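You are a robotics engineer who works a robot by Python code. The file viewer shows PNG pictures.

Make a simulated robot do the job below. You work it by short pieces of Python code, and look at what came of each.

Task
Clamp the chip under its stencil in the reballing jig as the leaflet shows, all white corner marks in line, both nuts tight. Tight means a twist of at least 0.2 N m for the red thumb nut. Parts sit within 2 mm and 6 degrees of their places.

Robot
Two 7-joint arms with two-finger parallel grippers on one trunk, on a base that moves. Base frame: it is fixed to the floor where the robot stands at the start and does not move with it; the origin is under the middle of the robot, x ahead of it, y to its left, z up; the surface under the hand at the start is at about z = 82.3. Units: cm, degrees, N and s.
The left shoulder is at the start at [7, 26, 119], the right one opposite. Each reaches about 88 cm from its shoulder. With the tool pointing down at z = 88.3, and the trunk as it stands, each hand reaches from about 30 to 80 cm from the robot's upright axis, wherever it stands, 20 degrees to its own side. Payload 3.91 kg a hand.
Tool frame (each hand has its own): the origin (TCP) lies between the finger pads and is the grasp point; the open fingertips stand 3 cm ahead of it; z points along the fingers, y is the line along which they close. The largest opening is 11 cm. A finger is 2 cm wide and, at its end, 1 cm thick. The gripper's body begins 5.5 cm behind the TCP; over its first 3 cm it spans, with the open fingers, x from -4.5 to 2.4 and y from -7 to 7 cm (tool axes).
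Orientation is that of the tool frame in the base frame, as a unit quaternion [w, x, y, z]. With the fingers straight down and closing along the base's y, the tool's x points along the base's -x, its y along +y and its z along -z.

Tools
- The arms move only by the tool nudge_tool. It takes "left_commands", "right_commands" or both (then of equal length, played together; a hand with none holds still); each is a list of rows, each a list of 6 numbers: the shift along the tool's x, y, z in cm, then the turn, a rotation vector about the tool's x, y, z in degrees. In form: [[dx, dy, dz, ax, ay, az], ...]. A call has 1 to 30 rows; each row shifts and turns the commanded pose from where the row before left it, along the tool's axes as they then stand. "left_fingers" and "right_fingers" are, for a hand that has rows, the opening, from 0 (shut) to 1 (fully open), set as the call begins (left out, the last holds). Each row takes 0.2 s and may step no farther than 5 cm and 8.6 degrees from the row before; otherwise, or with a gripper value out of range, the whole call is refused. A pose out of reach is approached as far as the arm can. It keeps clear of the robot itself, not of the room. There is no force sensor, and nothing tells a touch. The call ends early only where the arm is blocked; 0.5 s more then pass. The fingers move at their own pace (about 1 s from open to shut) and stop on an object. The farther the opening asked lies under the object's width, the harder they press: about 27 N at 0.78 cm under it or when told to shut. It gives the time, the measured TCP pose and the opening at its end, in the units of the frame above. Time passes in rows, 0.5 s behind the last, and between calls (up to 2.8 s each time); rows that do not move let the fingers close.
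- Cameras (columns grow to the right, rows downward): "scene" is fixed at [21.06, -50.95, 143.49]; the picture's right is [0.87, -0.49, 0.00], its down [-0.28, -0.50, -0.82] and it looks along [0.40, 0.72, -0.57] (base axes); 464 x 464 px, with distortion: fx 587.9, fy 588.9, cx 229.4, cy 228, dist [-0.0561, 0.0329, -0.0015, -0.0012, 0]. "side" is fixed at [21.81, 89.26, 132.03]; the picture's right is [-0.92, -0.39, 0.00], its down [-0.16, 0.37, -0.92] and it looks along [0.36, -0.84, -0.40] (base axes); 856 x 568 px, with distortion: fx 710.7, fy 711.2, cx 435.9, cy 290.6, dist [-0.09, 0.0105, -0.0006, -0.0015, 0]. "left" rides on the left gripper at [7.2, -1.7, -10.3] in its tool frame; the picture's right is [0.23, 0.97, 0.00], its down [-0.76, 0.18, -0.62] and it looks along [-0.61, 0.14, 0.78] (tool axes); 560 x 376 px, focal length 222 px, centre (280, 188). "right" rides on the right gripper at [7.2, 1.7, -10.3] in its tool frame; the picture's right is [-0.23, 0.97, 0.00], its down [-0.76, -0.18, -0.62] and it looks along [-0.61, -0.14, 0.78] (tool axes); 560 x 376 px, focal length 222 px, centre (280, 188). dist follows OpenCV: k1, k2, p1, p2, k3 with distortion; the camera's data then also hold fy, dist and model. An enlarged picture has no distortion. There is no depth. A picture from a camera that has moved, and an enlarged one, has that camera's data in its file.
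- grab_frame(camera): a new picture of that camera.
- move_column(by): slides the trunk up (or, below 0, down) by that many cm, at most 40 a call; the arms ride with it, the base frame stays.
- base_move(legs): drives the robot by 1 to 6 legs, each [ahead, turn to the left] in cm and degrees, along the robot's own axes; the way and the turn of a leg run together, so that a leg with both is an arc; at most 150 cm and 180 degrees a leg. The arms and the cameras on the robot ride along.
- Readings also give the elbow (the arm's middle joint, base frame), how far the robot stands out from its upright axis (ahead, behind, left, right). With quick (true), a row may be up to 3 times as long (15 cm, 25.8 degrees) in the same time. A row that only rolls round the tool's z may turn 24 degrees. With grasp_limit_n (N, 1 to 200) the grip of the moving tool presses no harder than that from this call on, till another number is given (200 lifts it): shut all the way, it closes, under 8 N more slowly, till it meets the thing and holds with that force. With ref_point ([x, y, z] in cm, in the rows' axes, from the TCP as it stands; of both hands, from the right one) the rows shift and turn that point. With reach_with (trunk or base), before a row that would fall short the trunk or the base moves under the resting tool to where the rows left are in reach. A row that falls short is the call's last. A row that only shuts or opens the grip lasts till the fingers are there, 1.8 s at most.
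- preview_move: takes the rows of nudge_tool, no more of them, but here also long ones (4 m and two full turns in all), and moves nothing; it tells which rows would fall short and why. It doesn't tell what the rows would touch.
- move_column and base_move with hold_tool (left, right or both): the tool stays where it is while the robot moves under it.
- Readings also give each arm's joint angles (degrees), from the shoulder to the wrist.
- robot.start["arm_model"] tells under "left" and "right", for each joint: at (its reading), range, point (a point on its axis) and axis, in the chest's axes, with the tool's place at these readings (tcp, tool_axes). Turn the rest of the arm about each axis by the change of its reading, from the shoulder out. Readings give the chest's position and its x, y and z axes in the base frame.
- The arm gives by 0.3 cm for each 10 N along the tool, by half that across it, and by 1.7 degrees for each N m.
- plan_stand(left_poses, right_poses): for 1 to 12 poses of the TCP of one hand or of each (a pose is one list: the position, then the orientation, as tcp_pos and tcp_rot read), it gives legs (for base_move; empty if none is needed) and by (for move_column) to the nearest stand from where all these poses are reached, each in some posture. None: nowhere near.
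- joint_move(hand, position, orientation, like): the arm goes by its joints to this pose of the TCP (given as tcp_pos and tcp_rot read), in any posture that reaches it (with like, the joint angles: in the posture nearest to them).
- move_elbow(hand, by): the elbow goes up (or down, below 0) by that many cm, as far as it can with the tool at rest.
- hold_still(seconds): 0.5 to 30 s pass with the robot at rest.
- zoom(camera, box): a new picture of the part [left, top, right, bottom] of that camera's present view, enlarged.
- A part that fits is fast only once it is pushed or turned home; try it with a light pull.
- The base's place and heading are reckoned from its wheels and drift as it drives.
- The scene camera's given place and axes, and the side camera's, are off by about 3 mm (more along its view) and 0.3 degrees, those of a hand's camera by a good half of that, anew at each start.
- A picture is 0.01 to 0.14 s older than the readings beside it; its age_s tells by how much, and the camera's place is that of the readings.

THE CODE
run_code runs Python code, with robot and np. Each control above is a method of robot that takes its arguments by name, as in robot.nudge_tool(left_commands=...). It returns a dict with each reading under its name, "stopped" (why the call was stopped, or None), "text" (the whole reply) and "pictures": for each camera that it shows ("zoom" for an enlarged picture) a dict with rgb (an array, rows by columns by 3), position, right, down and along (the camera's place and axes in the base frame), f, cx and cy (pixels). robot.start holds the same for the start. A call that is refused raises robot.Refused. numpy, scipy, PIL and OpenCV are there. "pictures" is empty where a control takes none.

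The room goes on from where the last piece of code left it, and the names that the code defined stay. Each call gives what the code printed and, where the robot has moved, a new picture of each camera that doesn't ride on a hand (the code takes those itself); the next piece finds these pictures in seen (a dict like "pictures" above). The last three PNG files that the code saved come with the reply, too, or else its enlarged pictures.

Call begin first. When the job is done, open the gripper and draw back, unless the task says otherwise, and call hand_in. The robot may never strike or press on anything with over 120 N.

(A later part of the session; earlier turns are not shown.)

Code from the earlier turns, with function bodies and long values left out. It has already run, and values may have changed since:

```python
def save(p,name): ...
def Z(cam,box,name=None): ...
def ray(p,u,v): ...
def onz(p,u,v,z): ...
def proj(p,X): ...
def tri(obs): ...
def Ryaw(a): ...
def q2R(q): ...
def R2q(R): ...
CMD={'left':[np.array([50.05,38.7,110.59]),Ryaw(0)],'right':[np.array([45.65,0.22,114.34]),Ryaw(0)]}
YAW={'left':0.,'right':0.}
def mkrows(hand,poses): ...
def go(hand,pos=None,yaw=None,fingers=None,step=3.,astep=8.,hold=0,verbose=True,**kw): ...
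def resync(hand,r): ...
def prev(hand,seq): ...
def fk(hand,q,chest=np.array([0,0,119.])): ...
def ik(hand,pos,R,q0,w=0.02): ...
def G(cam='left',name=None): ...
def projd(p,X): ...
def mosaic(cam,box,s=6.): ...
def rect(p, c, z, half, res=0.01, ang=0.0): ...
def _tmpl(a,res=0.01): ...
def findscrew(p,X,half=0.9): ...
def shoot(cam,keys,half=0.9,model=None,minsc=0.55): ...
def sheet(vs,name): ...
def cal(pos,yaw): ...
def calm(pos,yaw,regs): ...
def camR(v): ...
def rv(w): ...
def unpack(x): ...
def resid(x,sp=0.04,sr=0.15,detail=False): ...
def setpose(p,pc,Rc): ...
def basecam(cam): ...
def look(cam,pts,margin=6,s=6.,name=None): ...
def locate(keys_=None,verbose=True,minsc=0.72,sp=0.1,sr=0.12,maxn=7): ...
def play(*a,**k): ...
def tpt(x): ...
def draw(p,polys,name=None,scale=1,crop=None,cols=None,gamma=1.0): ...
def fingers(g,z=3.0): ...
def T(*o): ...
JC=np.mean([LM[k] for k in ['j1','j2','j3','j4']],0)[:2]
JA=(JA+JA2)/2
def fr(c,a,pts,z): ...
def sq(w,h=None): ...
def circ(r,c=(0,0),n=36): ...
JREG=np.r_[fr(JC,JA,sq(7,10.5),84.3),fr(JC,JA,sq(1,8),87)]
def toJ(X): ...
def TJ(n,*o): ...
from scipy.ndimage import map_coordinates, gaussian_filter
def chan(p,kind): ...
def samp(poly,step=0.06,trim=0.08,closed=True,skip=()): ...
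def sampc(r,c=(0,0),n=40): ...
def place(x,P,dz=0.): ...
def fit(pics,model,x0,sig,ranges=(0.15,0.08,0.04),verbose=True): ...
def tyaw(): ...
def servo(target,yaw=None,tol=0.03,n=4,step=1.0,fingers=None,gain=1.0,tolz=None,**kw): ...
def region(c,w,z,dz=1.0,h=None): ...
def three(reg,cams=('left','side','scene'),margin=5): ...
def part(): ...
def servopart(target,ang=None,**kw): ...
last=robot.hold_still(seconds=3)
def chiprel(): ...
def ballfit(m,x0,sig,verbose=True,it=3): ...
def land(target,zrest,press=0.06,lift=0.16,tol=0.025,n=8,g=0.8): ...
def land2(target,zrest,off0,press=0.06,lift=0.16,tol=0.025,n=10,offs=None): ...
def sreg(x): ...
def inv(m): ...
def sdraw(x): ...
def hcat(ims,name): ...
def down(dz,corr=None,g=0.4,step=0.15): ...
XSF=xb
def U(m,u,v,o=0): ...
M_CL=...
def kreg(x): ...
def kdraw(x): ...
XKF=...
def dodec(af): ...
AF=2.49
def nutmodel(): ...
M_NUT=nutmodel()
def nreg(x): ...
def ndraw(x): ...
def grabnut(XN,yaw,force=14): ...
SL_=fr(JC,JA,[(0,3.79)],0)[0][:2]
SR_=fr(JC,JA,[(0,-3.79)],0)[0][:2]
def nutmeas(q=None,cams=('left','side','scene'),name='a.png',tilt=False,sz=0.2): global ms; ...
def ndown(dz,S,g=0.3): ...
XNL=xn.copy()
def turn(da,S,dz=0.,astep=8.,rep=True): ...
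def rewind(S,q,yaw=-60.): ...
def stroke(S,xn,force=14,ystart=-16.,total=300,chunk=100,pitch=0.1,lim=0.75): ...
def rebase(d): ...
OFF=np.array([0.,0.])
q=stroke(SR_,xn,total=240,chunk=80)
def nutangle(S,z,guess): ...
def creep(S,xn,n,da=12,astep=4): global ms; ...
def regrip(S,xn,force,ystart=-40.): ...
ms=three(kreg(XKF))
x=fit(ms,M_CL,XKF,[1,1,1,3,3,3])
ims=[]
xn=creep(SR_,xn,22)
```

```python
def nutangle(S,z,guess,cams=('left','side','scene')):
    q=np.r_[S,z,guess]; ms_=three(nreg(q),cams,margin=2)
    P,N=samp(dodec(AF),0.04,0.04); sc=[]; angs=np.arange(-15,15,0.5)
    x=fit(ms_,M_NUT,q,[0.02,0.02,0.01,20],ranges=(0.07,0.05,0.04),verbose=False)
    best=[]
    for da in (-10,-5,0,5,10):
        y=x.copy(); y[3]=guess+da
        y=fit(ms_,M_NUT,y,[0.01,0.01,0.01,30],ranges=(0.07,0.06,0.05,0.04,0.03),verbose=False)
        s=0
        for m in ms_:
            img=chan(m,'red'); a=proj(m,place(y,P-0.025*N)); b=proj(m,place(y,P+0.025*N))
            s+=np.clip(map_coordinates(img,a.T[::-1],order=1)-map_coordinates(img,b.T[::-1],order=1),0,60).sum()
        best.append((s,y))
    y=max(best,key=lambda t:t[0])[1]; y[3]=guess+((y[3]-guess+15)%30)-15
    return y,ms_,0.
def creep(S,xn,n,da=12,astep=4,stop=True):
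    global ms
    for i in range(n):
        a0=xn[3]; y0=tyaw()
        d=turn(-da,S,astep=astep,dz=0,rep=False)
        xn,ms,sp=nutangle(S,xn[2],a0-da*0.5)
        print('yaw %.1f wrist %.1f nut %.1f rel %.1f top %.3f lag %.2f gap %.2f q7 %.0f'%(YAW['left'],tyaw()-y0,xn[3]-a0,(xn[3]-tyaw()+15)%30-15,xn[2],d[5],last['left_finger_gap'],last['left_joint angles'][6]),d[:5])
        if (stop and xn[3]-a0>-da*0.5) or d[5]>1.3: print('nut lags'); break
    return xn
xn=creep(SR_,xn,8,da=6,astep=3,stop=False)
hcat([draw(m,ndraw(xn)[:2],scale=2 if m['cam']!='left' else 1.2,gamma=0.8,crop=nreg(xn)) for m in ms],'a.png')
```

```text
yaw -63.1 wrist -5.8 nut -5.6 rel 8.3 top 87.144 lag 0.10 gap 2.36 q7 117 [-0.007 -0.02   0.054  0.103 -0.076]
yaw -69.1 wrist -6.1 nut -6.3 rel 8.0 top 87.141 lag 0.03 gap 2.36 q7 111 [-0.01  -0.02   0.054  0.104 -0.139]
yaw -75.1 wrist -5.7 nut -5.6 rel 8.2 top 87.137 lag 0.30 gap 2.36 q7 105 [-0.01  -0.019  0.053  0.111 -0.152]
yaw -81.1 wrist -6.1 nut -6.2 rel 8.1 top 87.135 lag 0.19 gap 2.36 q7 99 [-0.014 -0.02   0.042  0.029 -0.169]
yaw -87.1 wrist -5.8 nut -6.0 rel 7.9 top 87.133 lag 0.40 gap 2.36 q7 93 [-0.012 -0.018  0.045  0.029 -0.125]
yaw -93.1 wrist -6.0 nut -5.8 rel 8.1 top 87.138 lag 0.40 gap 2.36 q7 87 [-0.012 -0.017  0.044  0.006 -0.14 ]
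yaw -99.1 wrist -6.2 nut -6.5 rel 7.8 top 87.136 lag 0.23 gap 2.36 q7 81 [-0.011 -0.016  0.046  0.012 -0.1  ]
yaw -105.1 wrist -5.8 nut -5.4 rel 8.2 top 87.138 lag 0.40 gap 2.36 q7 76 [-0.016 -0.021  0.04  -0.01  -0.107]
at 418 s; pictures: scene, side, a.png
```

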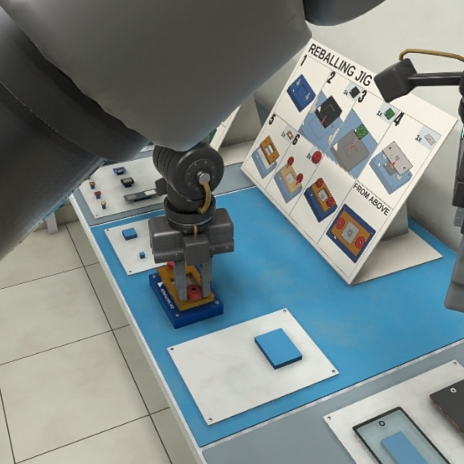

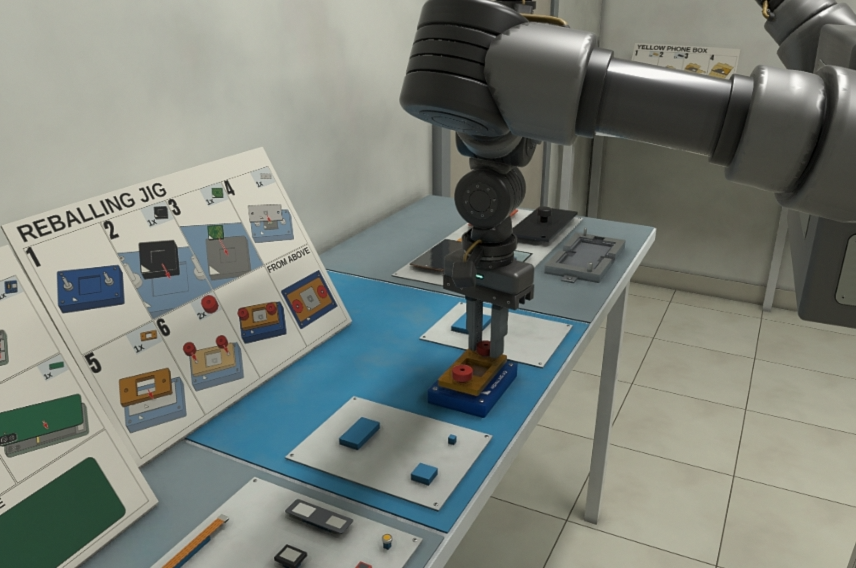

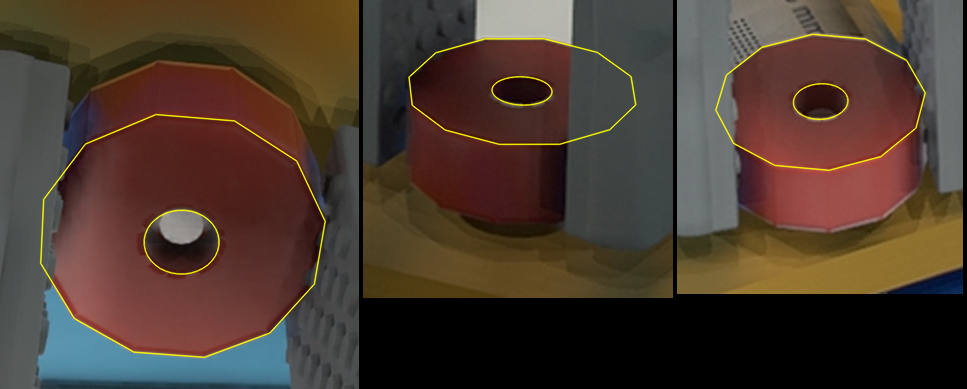

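```python
xn=creep(SR_,xn,22,da=10,astep=5)
hcat([draw(m,ndraw(xn)[:2],scale=2 if m['cam']!='left' else 1.2,gamma=0.8,crop=nreg(xn)) for m in ms],'a.png')
```

```text
yaw -115.1 wrist -10.4 nut -10.1 rel 8.5 top 87.136 lag 0.02 gap 2.36 q7 66 [-0.015 -0.001  0.057 -0.008 -0.019]
yaw -125.1 wrist -9.8 nut -10.0 rel 8.2 top 87.131 lag 0.24 gap 2.36 q7 56 [-0.018 -0.012  0.032  0.002 -0.026]
yaw -135.1 wrist -10.1 nut -10.0 rel 8.3 top 87.127 lag 0.13 gap 2.36 q7 46 [-0.02  -0.011  0.03  -0.018  0.032]
yaw -145.1 wrist -9.8 nut -9.5 rel 8.6 top 87.131 lag 0.37 gap 2.36 q7 37 [-0.021 -0.004  0.05   0.052  0.08 ]
yaw -155.1 wrist -10.1 nut -9.7 rel 9.1 top 87.127 lag 0.24 gap 2.36 q7 27 [-0.017  0.001  0.048  0.039  0.158]
yaw -165.1 wrist -9.9 nut -9.7 rel 9.3 top 87.120 lag 0.35 gap 2.36 q7 18 [-0.026 -0.003  0.041  0.013 -0.004]
yaw -175.1 wrist -10.1 nut -10.4 rel 9.0 top 87.105 lag 0.23 gap 2.36 q7 8 [-0.018  0.002  0.047  0.043  0.093]
yaw -185.1 wrist -9.8 nut -9.7 rel 9.1 top 87.097 lag 0.44 gap 2.36 q7 -2 [-0.021  0.009  0.046 -0.057 -0.057]
yaw -195.1 wrist -10.1 nut -9.9 rel 9.3 top 87.052 lag 0.29 gap 2.36 q7 -11 [-0.01   0.005  0.045  0.06   0.126]
yaw -205.1 wrist -9.6 nut -6.0 rel 13.0 top 87.056 lag 0.67 gap 2.41 q7 -20 [ 0.006  0.005  0.048 -0.019 -0.025]
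yaw -215.1 wrist -10.7 nut -1.8 rel -8.2 top 87.098 lag 0.02 gap 2.50 q7 -30 [-0.03   0.036  0.067 -0.181 -0.002]
nut lags
at 428 s; pictures: scene, side, a.png
```

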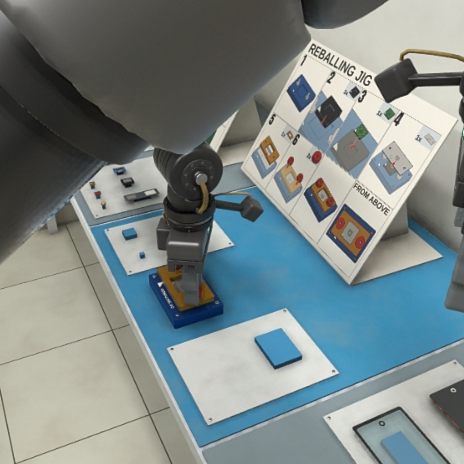

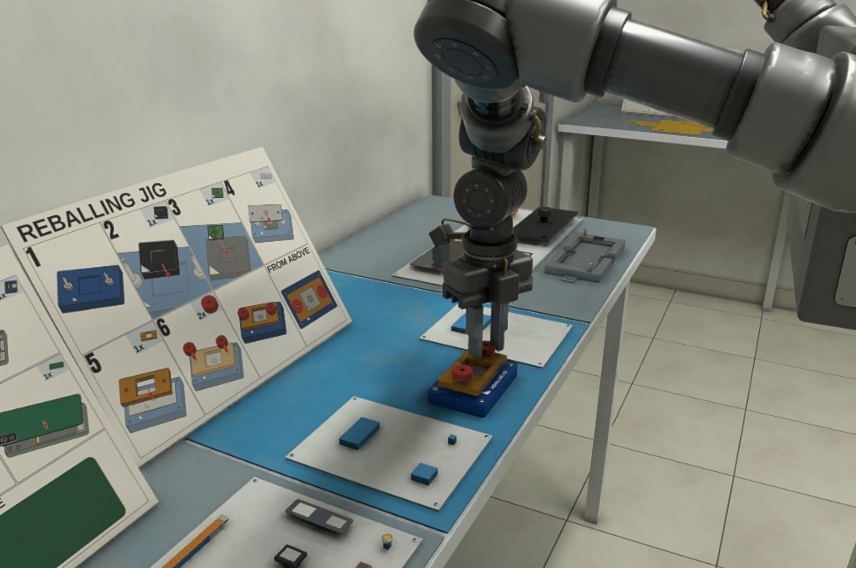

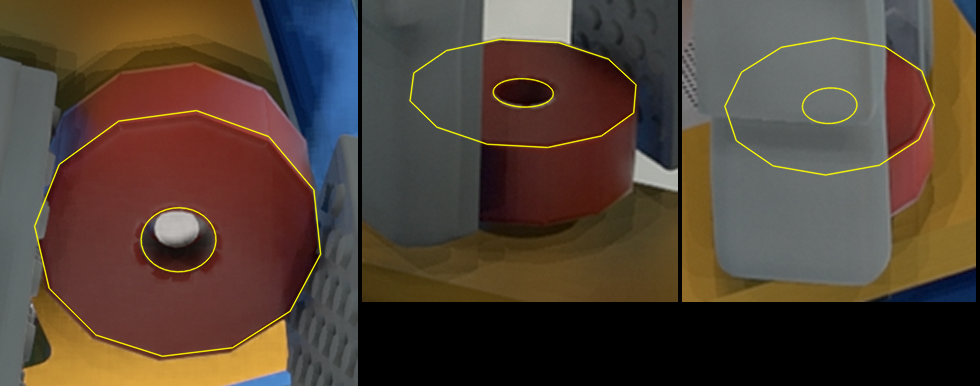

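```python
xn=creep(SR_,xn,16,da=4,astep=2,stop=False)
```

```text
yaw -219.1 wrist -3.5 nut -0.5 rel -5.2 top 87.102 lag 0.53 gap 2.52 q7 -34 [-0.038  0.037  0.066 -0.081 -0.015]
yaw -223.1 wrist -4.3 nut -1.5 rel -2.4 top 87.113 lag 0.25 gap 2.53 q7 -38 [-0.058  0.062  0.02   0.084 -0.106]
yaw -227.1 wrist -4.1 nut -0.7 rel 1.0 top 87.121 lag 0.16 gap 2.53 q7 -42 [-0.034  0.048  0.018  0.068 -0.088]
yaw -231.1 wrist -4.2 nut 0.1 rel 5.3 top 87.112 lag -0.03 gap 2.52 q7 -46 [-0.001  0.011  0.059  0.007 -0.001]
yaw -235.1 wrist -4.1 nut 1.2 rel 10.5 top 87.117 lag -0.10 gap 2.45 q7 -50 [-0.034  0.062  0.071 -0.032  0.086]
yaw -239.1 wrist -3.7 nut -1.0 rel 13.2 top 87.108 lag 0.22 gap 2.47 q7 -54 [0.013 0.008 0.087 0.027 0.211]
yaw -243.1 wrist -4.1 nut -0.2 rel -12.8 top 87.121 lag 0.08 gap 2.44 q7 -58 [-0.001  0.022  0.11  -0.157  0.018]
yaw -247.1 wrist -4.0 nut 1.1 rel -7.7 top 87.106 lag 0.05 gap 2.39 q7 -62 [ 0.021 -0.01   0.122 -0.167  0.136]
yaw -251.1 wrist -3.6 nut -2.1 rel -6.2 top 87.118 lag 0.45 gap 2.38 q7 -66 [ 0.022 -0.032  0.123 -0.092  0.067]
yaw -255.1 wrist -4.0 nut 0.0 rel -2.1 top 87.121 lag 0.46 gap 2.41 q7 -70 [ 0.023 -0.041  0.122 -0.03   0.052]
yaw -259.1 wrist -4.0 nut -1.0 rel 0.9 top 87.121 lag 0.44 gap 2.40 q7 -74 [ 0.003  0.015  0.121 -0.024  0.028]
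yaw -263.1 wrist -4.3 nut -1.1 rel 4.1 top 87.121 lag 0.19 gap 2.48 q7 -78 [ 0.01  -0.046  0.126  0.025 -0.043]
yaw -267.1 wrist -3.7 nut -0.6 rel 7.1 top 87.118 lag 0.49 gap 2.49 q7 -82 [ 0.006  0.021  0.114  0.019 -0.1  ]
yaw -271.1 wrist -4.5 nut -0.2 rel 11.5 top 87.123 lag -0.03 gap 2.53 q7 -87 [ 0.007  0.105  0.119  0.04  -0.01 ]
yaw -275.1 wrist -3.4 nut -1.3 rel 13.6 top 87.122 lag 0.53 gap 2.53 q7 -90 [ 0.013  0.131  0.126 -0.03  -0.053]
yaw -279.1 wrist -4.1 nut -0.2 rel -12.5 top 87.122 lag 0.45 gap 2.51 q7 -94 [ 0.015  0.135  0.107  0.007 -0.271]
at 441 s; pictures: scene, side, 2276_zoom.png, 2277_zoom.png, 2278_zoom.png
```

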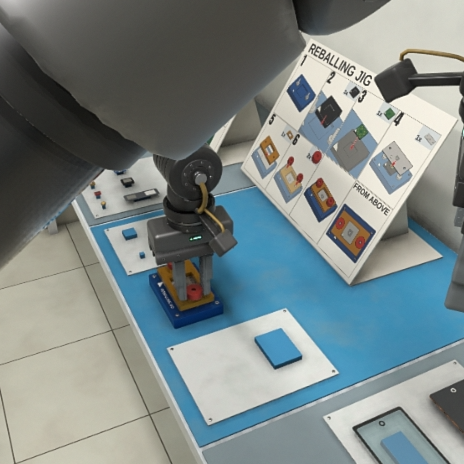

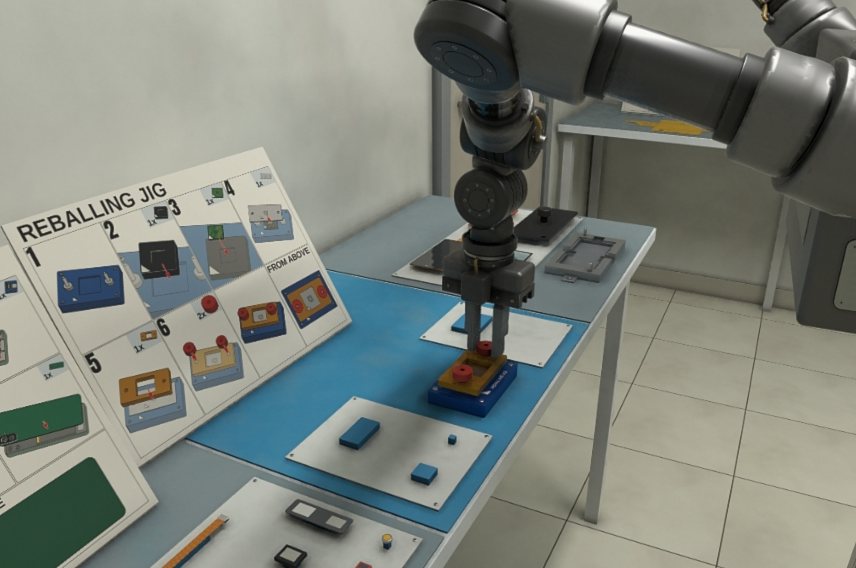

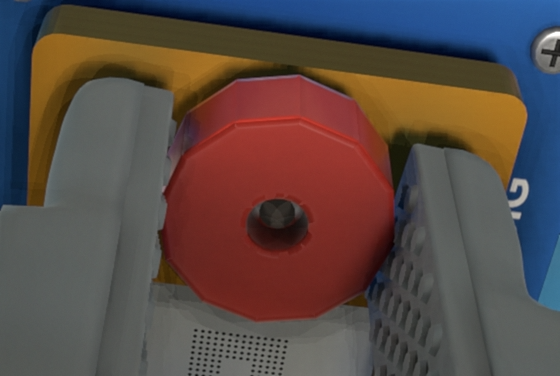

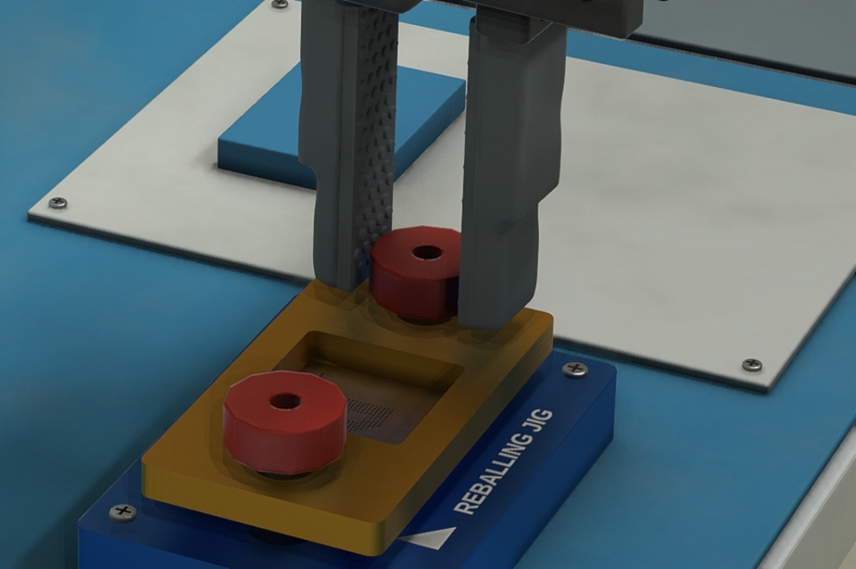

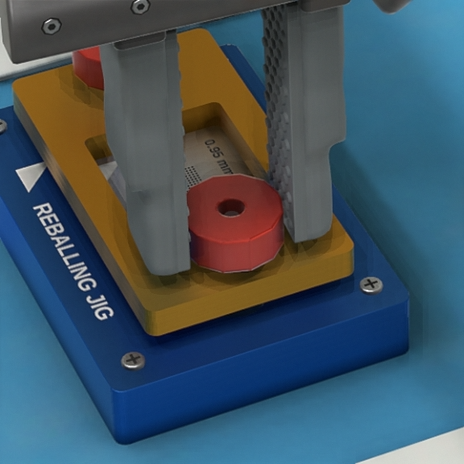

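```python
YFLAT_R=-204.0  # wrist yaw at which the right nut sat on true flats (period 45)
XNR=rewind(SR_,xn)
go('left',[None,None,91.8],step=1,verbose=False)
go('left',[SL_[0],SL_[1],91.8],step=2,hold=1,verbose=False)
go('left',[SL_[0],SL_[1],89.2],step=0.7,hold=2); d=locate()
rebase([d[0]*0.6,d[1]*0.6,d[2]*0.8,0])
xn=nutangle(SL_,XNL[2],XNL[3])[0]; print(xn,XNL)
q=stroke(SL_,xn,ystart=-12); xn=rewind(SL_,q)
```

```text
fit [  48.961    9.376   87.113 -560.197] pts:median px ['120:0.50', '136:0.38', '103:0.47']
nut-stud [ 0.   -0.01] top 87.113 angle mod 30: 9.8 free off [-0.015 -0.016  0.089  0.039 -0.06   0.106]
left cmd [49.404 16.952 89.2  ] yaw -60.0 err [-0.064 -0.102  0.23 ] rot [-0.214 -0.141 -0.158] gap 3.79 q [101.3, 22.3, -114.7, 107.3, -67.4, 4.0, 113.5] t 449.8
located [49.332 16.84  89.358] off [-0.073 -0.112  0.158 -0.025 -0.074 -0.162] by ['j1', 'j2', 'l3', 'r1'] rms 0.05
[  49.393   16.952   87.24  -228.09 ] [  49.394   16.949   87.232 -227.851]
yaw -18.1 cmd z 89.090 nut-stud [-0.013 -0.005] top 87.207 off [-0.008 -0.006 -0.013  0.044  0.179 -0.112] gap 2.53 q7 154.3
yaw -118.1 cmd z 89.062 nut-stud [-0.002  0.024] top 87.195 off [-0.001  0.021  0.004  0.101  0.043  0.025] gap 2.53 q7 56.4
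yaw -218.1 cmd z 89.034 nut-stud [ 0.017 -0.009] top 87.157 off [ 0.014 -0.01  -0.007  0.048 -0.094  0.041] gap 2.53 q7 -41.9
yaw -318.1 cmd z 89.006 nut-stud [-0.01 -0.03] top 87.142 off [-0.012 -0.024  0.006 -0.164 -0.037  0.135] gap 2.53 q7 -142.0
fit [  49.392   16.956   87.154 -227.664] pts:median px ['132:1.08', '126:0.70', '106:0.67']
nut-stud [-0.012  0.004] top 87.154 angle mod 30: 12.3 free off [-0.015 -0.054  0.045  0.236 -0.205  0.154]
at 467 s; pictures: scene, side, a.png
```

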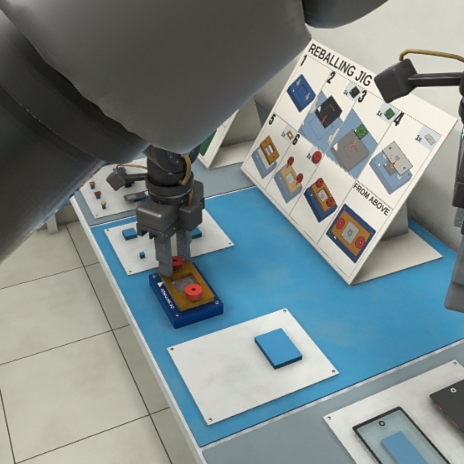

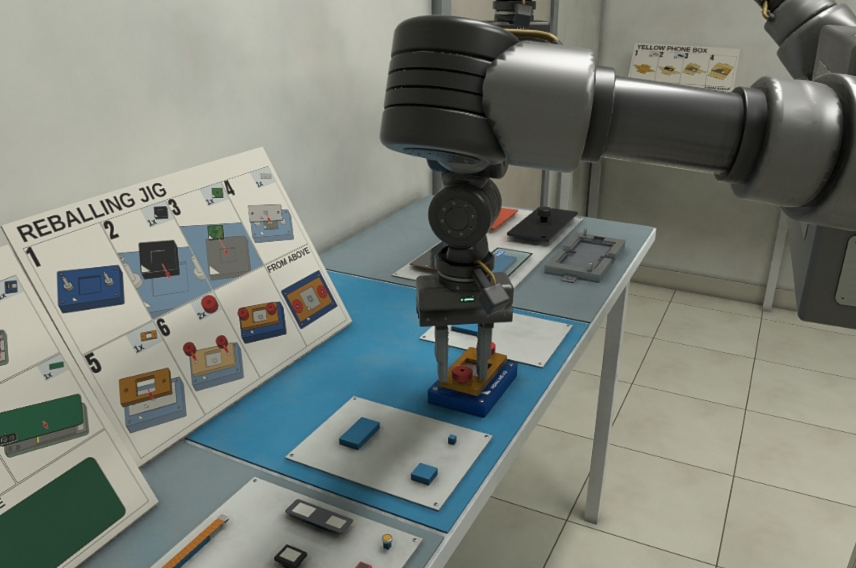

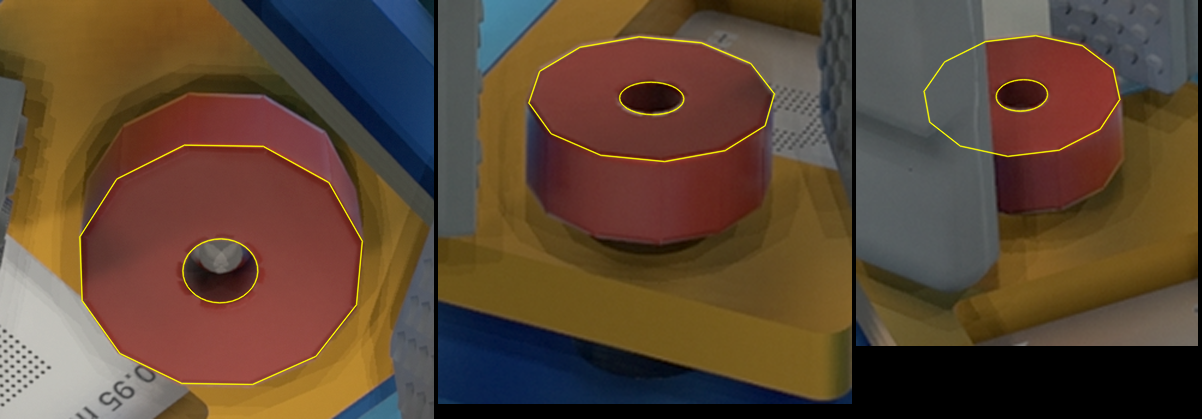

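```python
def regrip2(S,xn,force,y0):
    go('left',[S[0]-OFF[0],S[1]-OFF[1],xn[2]+1.83],y0,astep=12,hold=1,verbose=False); d=locate(verbose=False,maxn=5); print('free',d)
    go('left',fingers=0.0,hold=6,grasp_limit_n=force,verbose=False)
    d=turn(0,S); return nutangle(S,xn[2],xn[3])[0]
xn=regrip2(SL_,xn,14,-25.6); xn=creep(SL_,xn,24,da=10,astep=5)
hcat([draw(m,ndraw(xn)[:2],scale=2 if m['cam']!='left' else 1.2,gamma=0.8,crop=nreg(xn)) for m in ms],'a.png')
```

```text
free [0.034 0.079 0.052 0.23  0.166 0.33 ]
yaw -25.6 cmd z 88.984 nut-stud [ 0.016 -0.015] top 87.219 off [ 0.021 -0.021  0.105  0.183  0.153 -0.064] gap 2.4 q7 146.6
yaw -35.6 wrist -9.8 nut -10.0 rel 6.7 top 87.150 lag 0.17 gap 2.40 q7 137 [ 0.013 -0.024  0.11   0.188  0.088]
yaw -45.6 wrist -9.9 nut -10.8 rel 5.8 top 87.153 lag 0.27 gap 2.40 q7 127 [ 0.006 -0.021  0.093  0.064 -0.044]
yaw -55.6 wrist -9.9 nut -8.0 rel 7.7 top 87.137 lag 0.37 gap 2.40 q7 118 [-0.001 -0.022  0.087  0.011 -0.118]
yaw -65.6 wrist -10.4 nut -8.9 rel 9.3 top 87.145 lag -0.05 gap 2.40 q7 108 [ 0.    -0.021  0.081  0.032  0.019]
yaw -75.6 wrist -9.9 nut -10.0 rel 9.2 top 87.146 lag 0.08 gap 2.40 q7 98 [-0.007 -0.022  0.081  0.042 -0.067]
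yaw -85.6 wrist -9.8 nut -9.6 rel 9.4 top 87.145 lag 0.31 gap 2.40 q7 88 [-0.007 -0.014  0.106  0.079 -0.035]
yaw -95.6 wrist -10.3 nut -11.0 rel 8.6 top 87.139 lag 0.02 gap 2.40 q7 78 [-0.007 -0.01   0.101  0.09   0.013]
yaw -105.6 wrist -9.6 nut -9.4 rel 8.8 top 87.142 lag 0.46 gap 2.40 q7 69 [-0.009 -0.012  0.091  0.089 -0.037]
yaw -115.6 wrist -10.3 nut -10.0 rel 9.0 top 87.140 lag 0.16 gap 2.40 q7 59 [-0.009  0.009  0.097 -0.147 -0.029]
yaw -125.6 wrist -10.0 nut -10.5 rel 8.5 top 87.139 lag 0.18 gap 2.40 q7 49 [-0.019  0.003  0.099 -0.005 -0.112]
yaw -135.6 wrist -10.0 nut -10.3 rel 8.2 top 87.135 lag 0.19 gap 2.40 q7 39 [-0.021  0.004  0.093 -0.017 -0.128]
yaw -145.6 wrist -9.9 nut -10.4 rel 7.8 top 87.138 lag 0.25 gap 2.40 q7 29 [-0.023  0.006  0.091 -0.05  -0.199]
yaw -155.6 wrist -9.7 nut -9.7 rel 7.7 top 87.135 lag 0.58 gap 2.40 q7 20 [-0.022  0.013  0.089 -0.112 -0.187]
yaw -165.6 wrist -10.0 nut -11.1 rel 6.6 top 87.121 lag 0.59 gap 2.40 q7 10 [-0.023  0.012  0.086 -0.133 -0.199]
yaw -175.6 wrist -10.3 nut -7.9 rel 9.0 top 87.102 lag 0.26 gap 2.40 q7 -0 [-0.024  0.016  0.065 -0.132 -0.305]
yaw -185.6 wrist -9.8 nut -10.6 rel 8.2 top 87.096 lag 0.43 gap 2.40 q7 -10 [-0.017  0.017  0.064 -0.134 -0.11 ]
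yaw -195.6 wrist -10.0 nut -7.6 rel 10.6 top 87.088 lag 0.40 gap 2.40 q7 -19 [-0.018  0.026  0.062 -0.275 -0.13 ]
yaw -205.6 wrist -9.9 nut -11.4 rel 9.2 top 87.104 lag 0.45 gap 2.40 q7 -29 [-0.008  0.014  0.078 -0.199  0.002]
yaw -215.6 wrist -10.1 nut -10.1 rel 9.3 top 87.099 lag 0.31 gap 2.40 q7 -40 [-0.02   0.014  0.066 -0.036 -0.147]
yaw -225.6 wrist -10.2 nut -8.5 rel 10.9 top 87.119 lag 0.10 gap 2.40 q7 -50 [-0.013  0.018  0.065 -0.048 -0.054]
yaw -235.6 wrist -9.5 nut -10.4 rel 10.1 top 87.119 lag 0.60 gap 2.40 q7 -59 [-0.012  0.035  0.051 -0.189 -0.146]
yaw -245.6 wrist -10.0 nut -9.5 rel 10.6 top 87.120 lag 0.62 gap 2.40 q7 -69 [-0.005  0.036  0.053 -0.25  -0.133]
yaw -255.6 wrist -10.2 nut -3.4 rel -12.6 top 87.117 lag 0.37 gap 2.47 q7 -79 [-0.008  0.05  -0.023  0.067 -0.063]
nut lags
at 490 s; pictures: scene, side, a.png
```

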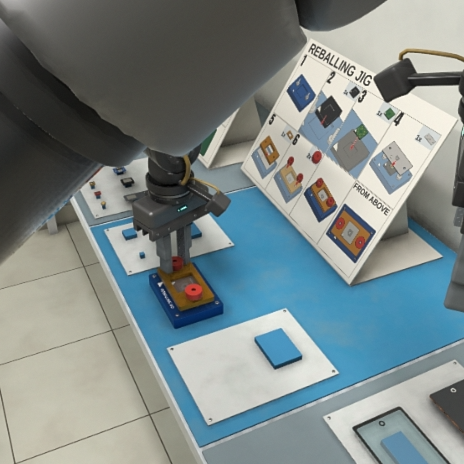

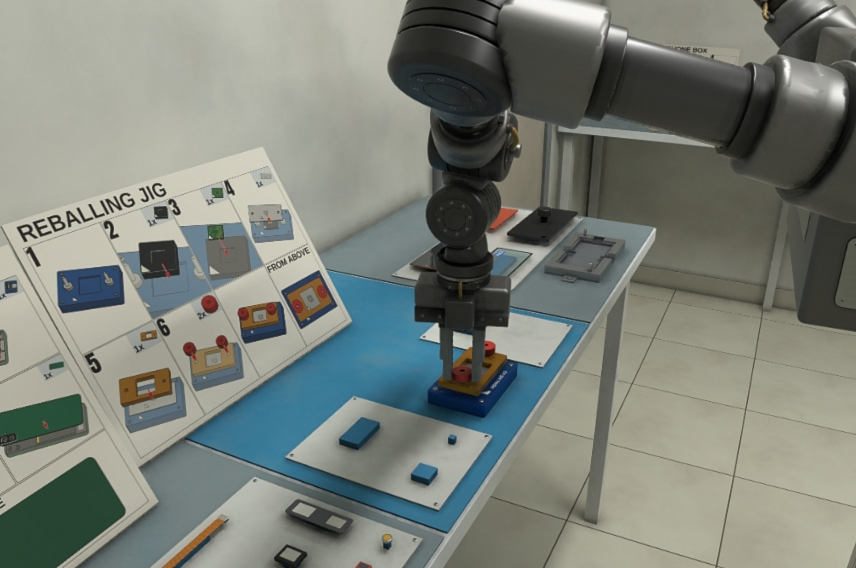

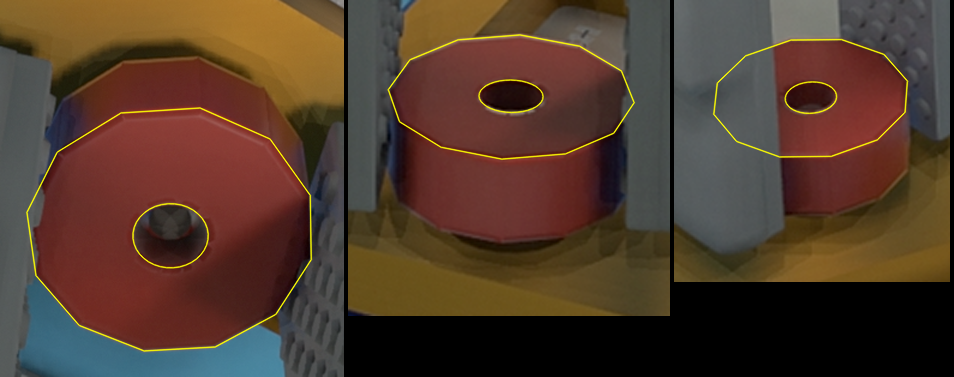

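```python
xn=rewind(SL_,xn); XL0=xn.copy()
xn=regrip2(SL_,xn,25,-66.); 
def tighten(S,xn,n,da=4):
    global ms
    a00=xn[3]; slip=0
    for i in range(n):
        a0=xn[3]; y0=tyaw()
        d=turn(-da,S,astep=2,dz=0,rep=False)
        xn,ms,sp=nutangle(S,xn[2],a0-da*0.5)
        print('yaw %.1f nut step %.1f total %.1f rel %.1f top %.3f lag %.2f gap %.2f'%(YAW['left'],xn[3]-a0,xn[3]-a00,(xn[3]-tyaw()+15)%30-15,xn[2],d[5],last['left_finger_gap']),d[:5])
        slip=slip+1 if xn[3]-a0>-da*0.4 else 0
        if slip>=2 or d[5]>1.25: print('stop'); break
    return xn
xn=tighten(SL_,xn,25)
hcat([draw(m,ndraw(xn)[:2],scale=2 if m['cam']!='left' else 1.2,gamma=0.8,crop=nreg(xn)) for m in ms],'a.png')
```

```text
fit [  49.387   16.96    87.109 -447.903] pts:median px ['137:1.14', '128:0.71', '107:0.76']
nut-stud [-0.017  0.008] top 87.109 angle mod 30: 2.1 free off [ 0.008 -0.011  0.033  0.073 -0.117  0.113]
free [-0.055  0.042  0.069  0.066 -0.112  0.168]
yaw -66.0 cmd z 88.939 nut-stud [-0.026  0.036] top 87.125 off [-0.029  0.034  0.055  0.053 -0.072  0.186] gap 2.35 q7 106.6
yaw -70.0 nut step -3.5 total -3.5 rel 9.9 top 87.109 lag 0.76 gap 2.35 [-0.025  0.036  0.058  0.059 -0.045]
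yaw -74.0 nut step -4.8 total -8.3 rel 9.2 top 87.115 lag 0.65 gap 2.35 [-0.021  0.038  0.055  0.052  0.008]
yaw -78.0 nut step -4.1 total -12.4 rel 9.3 top 87.116 lag 0.52 gap 2.35 [-0.017  0.037  0.055  0.067  0.001]
yaw -82.0 nut step -3.7 total -16.1 rel 9.4 top 87.111 lag 0.72 gap 2.35 [-0.007  0.038  0.076  0.212  0.133]
yaw -86.0 nut step -4.1 total -20.3 rel 9.3 top 87.109 lag 0.65 gap 2.35 [-0.005  0.053  0.086  0.103  0.138]
yaw -90.0 nut step -4.3 total -24.6 rel 9.1 top 87.108 lag 0.58 gap 2.35 [-0.001  0.053  0.084  0.104  0.146]
yaw -94.0 nut step -3.8 total -28.3 rel 9.1 top 87.108 lag 0.78 gap 2.35 [0.002 0.053 0.08  0.106 0.121]
yaw -98.0 nut step -4.5 total -32.8 rel 8.6 top 87.109 lag 0.79 gap 2.35 [0.005 0.052 0.08  0.123 0.115]
yaw -102.0 nut step -3.7 total -36.5 rel 9.1 top 87.113 lag 0.55 gap 2.35 [0.01  0.051 0.079 0.134 0.119]
yaw -106.0 nut step -3.3 total -39.9 rel 9.6 top 87.112 lag 0.75 gap 2.35 [0.011 0.05  0.081 0.147 0.1  ]
yaw -110.0 nut step -4.0 total -43.8 rel 9.7 top 87.112 lag 0.64 gap 2.35 [ 0.01   0.048  0.079  0.148 -0.027]
yaw -114.0 nut step -3.6 total -47.4 rel 9.9 top 87.112 lag 0.86 gap 2.35 [ 0.01   0.048  0.08   0.1   -0.175]
yaw -118.0 nut step -4.0 total -51.4 rel 9.9 top 87.110 lag 0.86 gap 2.35 [ 0.01   0.043  0.076  0.132 -0.176]
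yaw -122.0 nut step -3.9 total -55.4 rel 10.0 top 87.109 lag 0.82 gap 2.35 [ 0.007  0.044  0.075  0.081 -0.31 ]
yaw -126.0 nut step -3.7 total -59.0 rel 10.3 top 87.108 lag 0.90 gap 2.35 [ 0.008  0.037  0.07   0.127 -0.269]
yaw -130.0 nut step -3.8 total -62.9 rel 10.5 top 87.106 lag 0.78 gap 2.35 [ 0.006  0.029  0.067  0.196 -0.251]
yaw -134.0 nut step -3.8 total -66.7 rel 10.7 top 87.107 lag 0.77 gap 2.36 [ 0.006  0.031  0.065  0.11  -0.271]
yaw -138.0 nut step -4.3 total -71.0 rel 10.3 top 87.108 lag 0.88 gap 2.36 [ 0.006  0.032  0.064  0.035 -0.304]
yaw -142.0 nut step -4.1 total -75.1 rel 10.1 top 87.111 lag 1.02 gap 2.36 [ 0.013  0.031  0.065 -0.024 -0.173]
yaw -146.0 nut step -3.6 total -78.6 rel 10.6 top 87.114 lag 0.94 gap 2.36 [ 0.016  0.03   0.064 -0.023 -0.162]
yaw -150.0 nut step -3.7 total -82.3 rel 11.0 top 87.115 lag 0.92 gap 2.36 [ 0.019  0.034  0.063 -0.061 -0.148]
yaw -154.0 nut step -3.6 total -85.9 rel 11.2 top 87.113 lag 1.07 gap 2.36 [ 0.019  0.033  0.062 -0.078 -0.205]
yaw -158.0 nut step 1.4 total -84.5 rel -13.2 top 87.110 lag 0.94 gap 2.41 [-0.012  0.011  0.058 -0.076 -0.221]
yaw -162.0 nut step -0.7 total -85.2 rel -9.7 top 87.109 lag 0.69 gap 2.43 [-0.025  0.013  0.05  -0.099 -0.232]
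stop
at 515 s; pictures: scene, side, a.png
```

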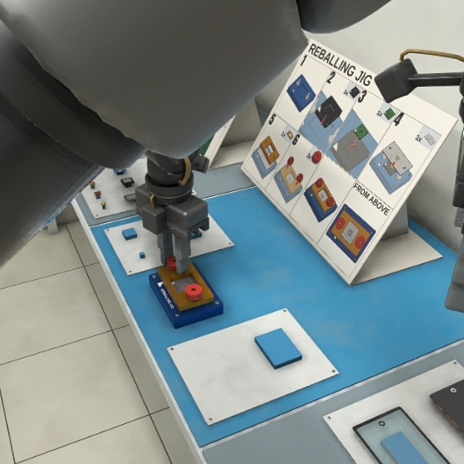

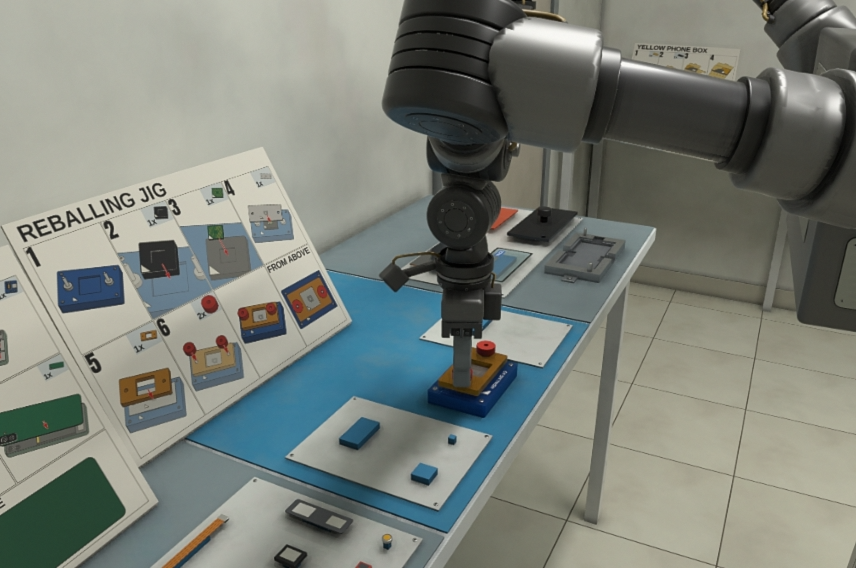

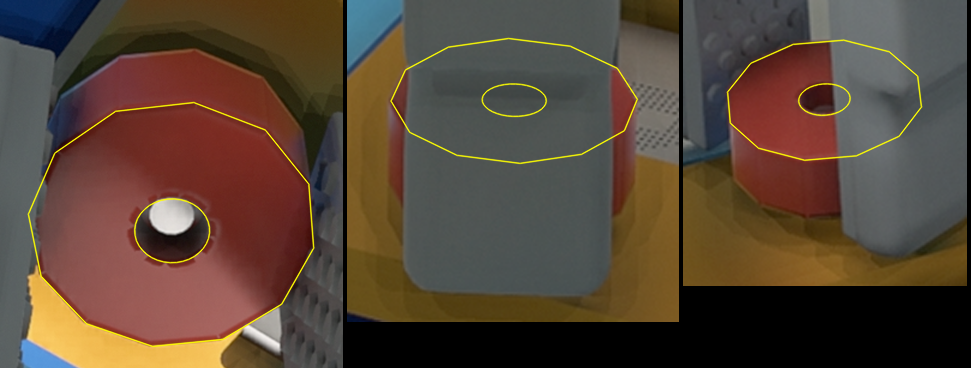

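```python
XNL=rewind(SL_,xn)
go('left',[None,None,91.8],step=1,verbose=False)
go('left',[SR_[0],SR_[1],91.8],step=2,hold=1,verbose=False)
go('left',[SR_[0],SR_[1],89.1],step=0.7,hold=2); d=locate()
rebase([d[0]*0.6,d[1]*0.6,d[2]*0.8,0])
xn=nutangle(SR_,XNR[2],XNR[3])[0]; print(xn,XNR)
xn=regrip2(SR_,xn,25,-27.7)
xn=tighten(SR_,xn,36)
hcat([draw(m,ndraw(xn)[:2],scale=2 if m['cam']!='left' else 1.2,gamma=0.8,crop=nreg(xn)) for m in ms],'a.png')
```

```text
fit [  49.385   16.958   87.103 -531.883] pts:median px ['135:1.10', '135:0.72', '111:0.68']
nut-stud [-0.019  0.006] top 87.103 angle mod 30: 8.1 free off [-0.093  0.032  0.029  0.06  -0.172 -0.102]
left cmd [48.961  9.385 89.1  ] yaw -60.0 err [-0.151  0.015  0.03 ] rot [-0.057 -0.099 -0.001] gap 3.85 q [98.9, 11.8, -112.4, 102.1, -68.1, 4.2, 119.3] t 522.4
located [48.945  9.41  89.124] off [-0.015  0.025  0.024  0.071 -0.069 -0.188] by ['j2', 'r1', 'l3'] rms 0.03
[  48.961    9.378   87.115 -561.009] [  48.961    9.376   87.113 -560.197]
free [ 0.081 -0.009  0.029  0.042 -0.006  0.203]
yaw -27.7 cmd z 88.945 nut-stud [-0.012 -0.007] top 87.095 off [-0.01  -0.007  0.02   0.001  0.059  0.246] gap 2.32 q7 150.7
yaw -31.7 nut step -3.3 total -3.3 rel 7.1 top 87.117 lag 0.49 gap 2.31 [-0.003 -0.006  0.019 -0.071  0.107]
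yaw -35.7 nut step -3.7 total -7.0 rel 7.1 top 87.113 lag 0.79 gap 2.31 [ 0.002 -0.005  0.018 -0.104  0.141]
yaw -39.7 nut step -4.0 total -11.0 rel 7.1 top 87.113 lag 0.77 gap 2.31 [ 0.005 -0.006  0.016 -0.104  0.179]
yaw -43.7 nut step -3.4 total -14.4 rel 7.7 top 87.111 lag 0.71 gap 2.31 [ 0.005 -0.01   0.015 -0.012  0.187]
yaw -47.7 nut step -2.3 total -16.7 rel 9.3 top 87.108 lag 0.87 gap 2.31 [ 0.005 -0.012  0.014  0.049  0.22 ]
yaw -51.7 nut step -5.7 total -22.4 rel 8.0 top 87.107 lag 0.45 gap 2.31 [ 0.002 -0.004  0.02   0.017  0.244]
yaw -55.7 nut step -3.1 total -25.4 rel 8.7 top 87.105 lag 0.73 gap 2.34 [ 0.003 -0.007  0.015 -0.115  0.123]
yaw -59.7 nut step -2.6 total -28.0 rel 10.0 top 87.107 lag 0.82 gap 2.34 [-0.002 -0.009  0.017  0.014  0.06 ]
yaw -63.7 nut step -4.1 total -32.1 rel 10.1 top 87.112 lag 0.68 gap 2.34 [-0.005 -0.011  0.017  0.028  0.045]
yaw -67.7 nut step -3.8 total -35.9 rel 10.1 top 87.112 lag 0.84 gap 2.34 [-0.007 -0.012  0.014  0.032  0.038]
yaw -71.7 nut step -4.3 total -40.2 rel 9.8 top 87.111 lag 0.88 gap 2.34 [-0.006 -0.011  0.014  0.037  0.043]
yaw -75.7 nut step -4.0 total -44.2 rel 9.8 top 87.110 lag 0.83 gap 2.34 [-0.007 -0.013  0.013  0.027  0.019]
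yaw -79.7 nut step -4.2 total -48.4 rel 9.7 top 87.108 lag 0.74 gap 2.34 [-0.003 -0.019  0.003  0.013  0.102]
yaw -83.7 nut step -3.8 total -52.2 rel 9.8 top 87.106 lag 0.82 gap 2.34 [-0.003 -0.019  0.005  0.02   0.149]
yaw -87.7 nut step -3.8 total -56.0 rel 10.1 top 87.107 lag 0.80 gap 2.34 [-0.003 -0.017  0.006 -0.021  0.171]
yaw -91.7 nut step -2.4 total -58.4 rel 11.1 top 87.106 lag 1.43 gap 2.35 [-0.01  -0.009 -0.012  0.127  0.155]
stop
at 538 s; pictures: scene, side, a.png
```

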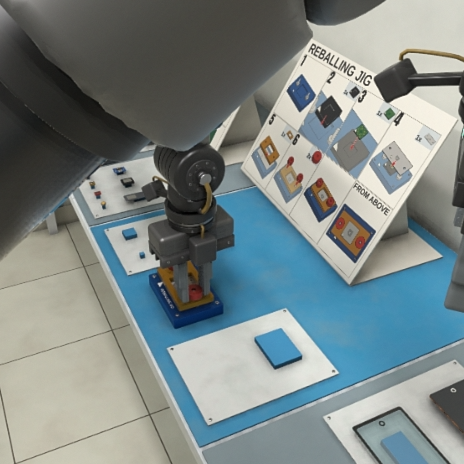

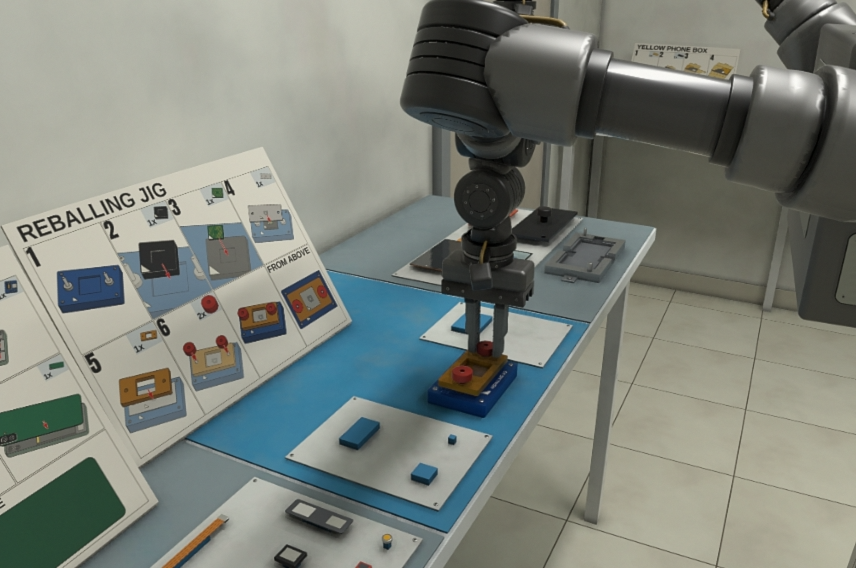

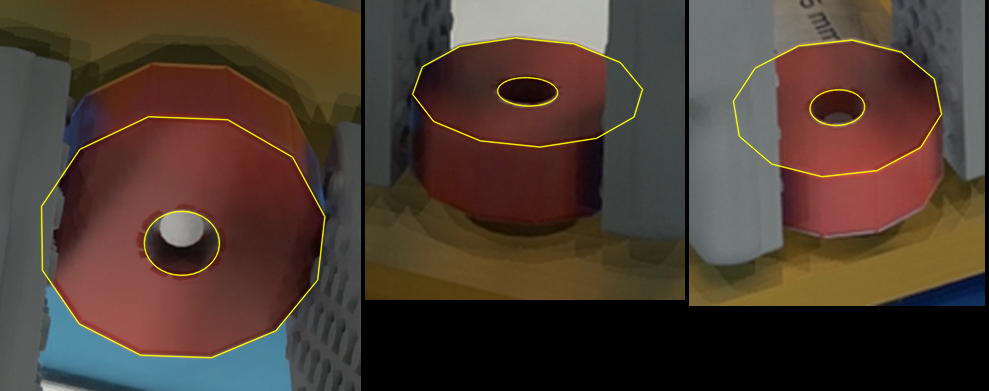

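```python
XNR=rewind(SR_,xn)
go('left',[None,None,91.8],step=1,verbose=False)
go('left',[SL_[0],SL_[1],91.8],step=2,hold=1,verbose=False)
go('left',[SL_[0],SL_[1],89.1],step=0.7,hold=2); d=locate()
rebase([d[0]*0.6,d[1]*0.6,d[2]*0.8,0])
xn=nutangle(SL_,XNL[2],XNL[3])[0]; print(xn,XNL)
xn=regrip2(SL_,xn,25,-59.4)
xn=tighten(SL_,xn,5,da=2)
XNL2=rewind(SL_,xn)
```

```text
fit [  48.958    9.38    87.108 -619.563] pts:median px ['111:0.44', '130:0.25', '98:0.36']
nut-stud [-0.002 -0.006] top 87.108 angle mod 30: 10.4 free off [ 0.047  0.082  0.013 -0.019  0.06   0.034]
left cmd [49.404 16.952 89.1  ] yaw -60.0 err [0.066 0.018 0.02 ] rot [-0.099  0.057 -0.001] gap 3.86 q [99.9, 22.4, -114.3, 106.6, -67.8, 3.2, 112.8] t 544.9
located [49.367 16.925 89.148] off [-0.038 -0.027  0.048  0.014  0.059 -0.103] by ['j1', 'j2', 'l3', 'r1'] rms 0.05
[  49.387   16.956   87.101 -530.403] [  49.385   16.958   87.103 -531.883]
free [-0.006 -0.003 -0.007  0.013  0.061 -0.042]
yaw -59.4 cmd z 88.931 nut-stud [-0.015  0.004] top 87.042 off [-0.009  0.005 -0.019 -0.024  0.171 -0.076] gap 2.32 q7 113.1
yaw -61.4 nut step 0.5 total 0.5 rel 10.6 top 87.098 lag 0.93 gap 2.34 [ 0.002 -0.005 -0.016 -0.02   0.236]
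yaw -63.4 nut step -0.7 total -0.3 rel 11.5 top 87.098 lag 1.30 gap 2.35 [ 0.019 -0.028 -0.015 -0.013  0.233]
stop
fit [  49.389   16.958   87.099 -530.851] pts:median px ['130:1.04', '131:0.83', '109:0.74']
nut-stud [-0.016  0.006] top 87.099 angle mod 30: 9.1 free off [ 0.025  0.101  0.005 -0.037  0.214 -0.229]
at 552 s; pictures: scene, side, a.png
```

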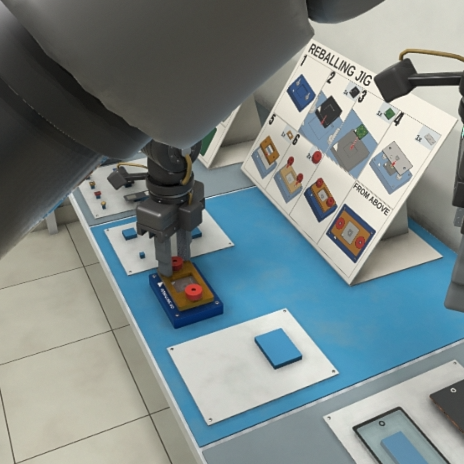

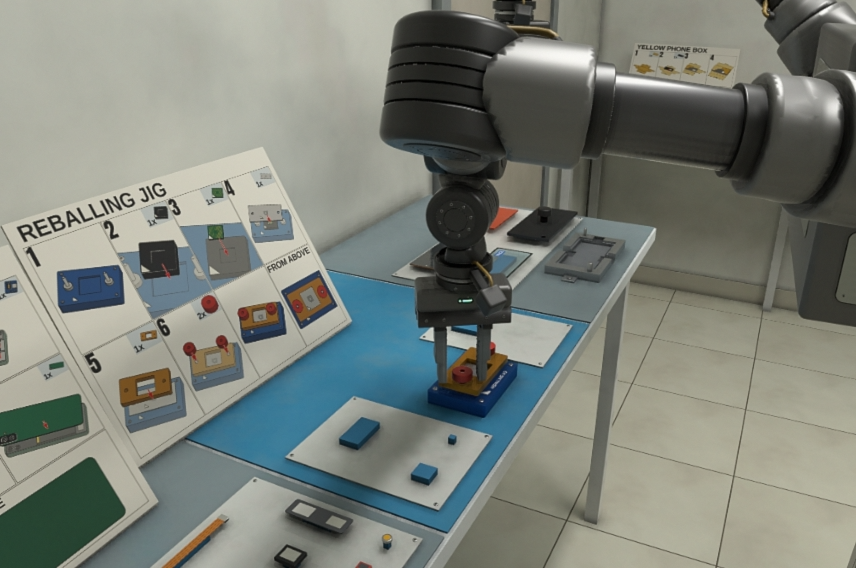

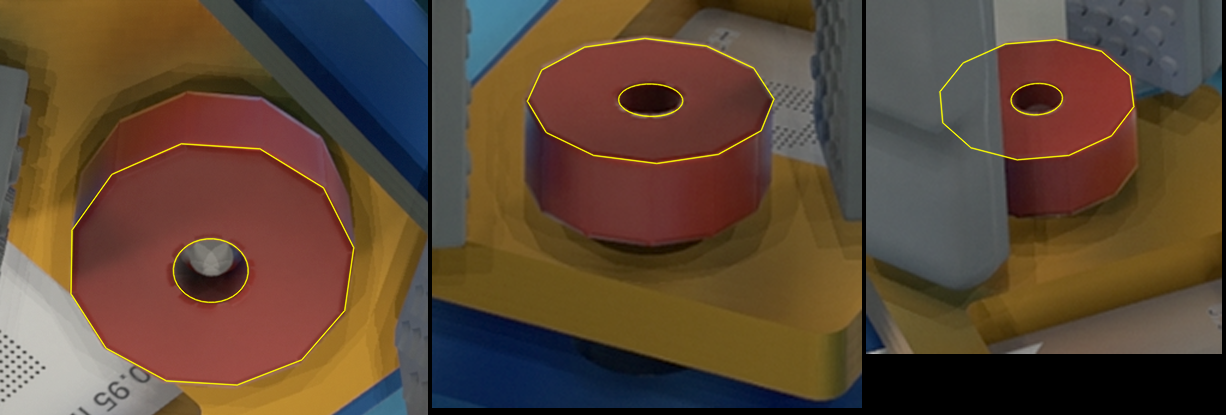

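```python
go('left',[None,None,92.5],step=1,verbose=False)
go('left',[JC[0]+1.5,JC[1]-5,96],JA-90,fingers=1.0,step=2,hold=3,grasp_limit_n=200); locate()
ms=three(np.r_[JREG,kreg(XKF)])
x=fit(ms,M_CL,XKF,[1,1,1,3,3,3]); print('clamp',toJ(x[:3]),x[3]-JA,x[4:])
xb=ballfit(inv(ms[0]),np.r_[XSF[:2],84.87,JA-0.25,0,0],[1,1,0.05,5,5,5]); print('stencil',toJ(xb[:3]),xb[3]-JA,xb[4:])
for S,X in((SL_,XNL2),(SR_,XNR)):
    y=fit(ms,M_NUT,X,[1,1,1,10],ranges=(0.07,0.04),verbose=False); print('nut',y[:2]-S,y[2],y[3]%30)
hcat([m['rgb'] for m in ms],'a.png')
```

```text
left cmd [50.683  8.169 96.   ] yaw -93.4 err [0.047 0.111 0.17 ] rot [0.    0.    0.116] gap 10.98 q [107.5, 10.1, -111.3, 99.5, -69.4, 14.1, 85.4] t 554.6
located [50.716  8.313 96.046] off [ 0.034  0.144  0.046  0.043 -0.005  0.029] by ['j2', 'j3', 'r1', 'r4'] rms 0.08
fit [49.214 13.183 85.642 -3.932  0.03  -0.236] pts:median px ['168:0.14', '182:0.15', '175:0.15']
clamp [ 0.03   0.016 85.642] -0.5751893112415689 [ 0.03  -0.236]
balls 165 median px 0.06 [49.197 13.135 84.834 -3.981 -0.001 -0.089]
stencil [ 0.016 -0.033 84.834] -0.6237677019043586 [-0.001 -0.089]
nut [ 0.    -0.003] 87.09994479355652 7.753772576258598
nut [-0.004 -0.003] 87.10741401990926 10.21671234823657
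at 555 s; pictures: scene, side, a.png
```

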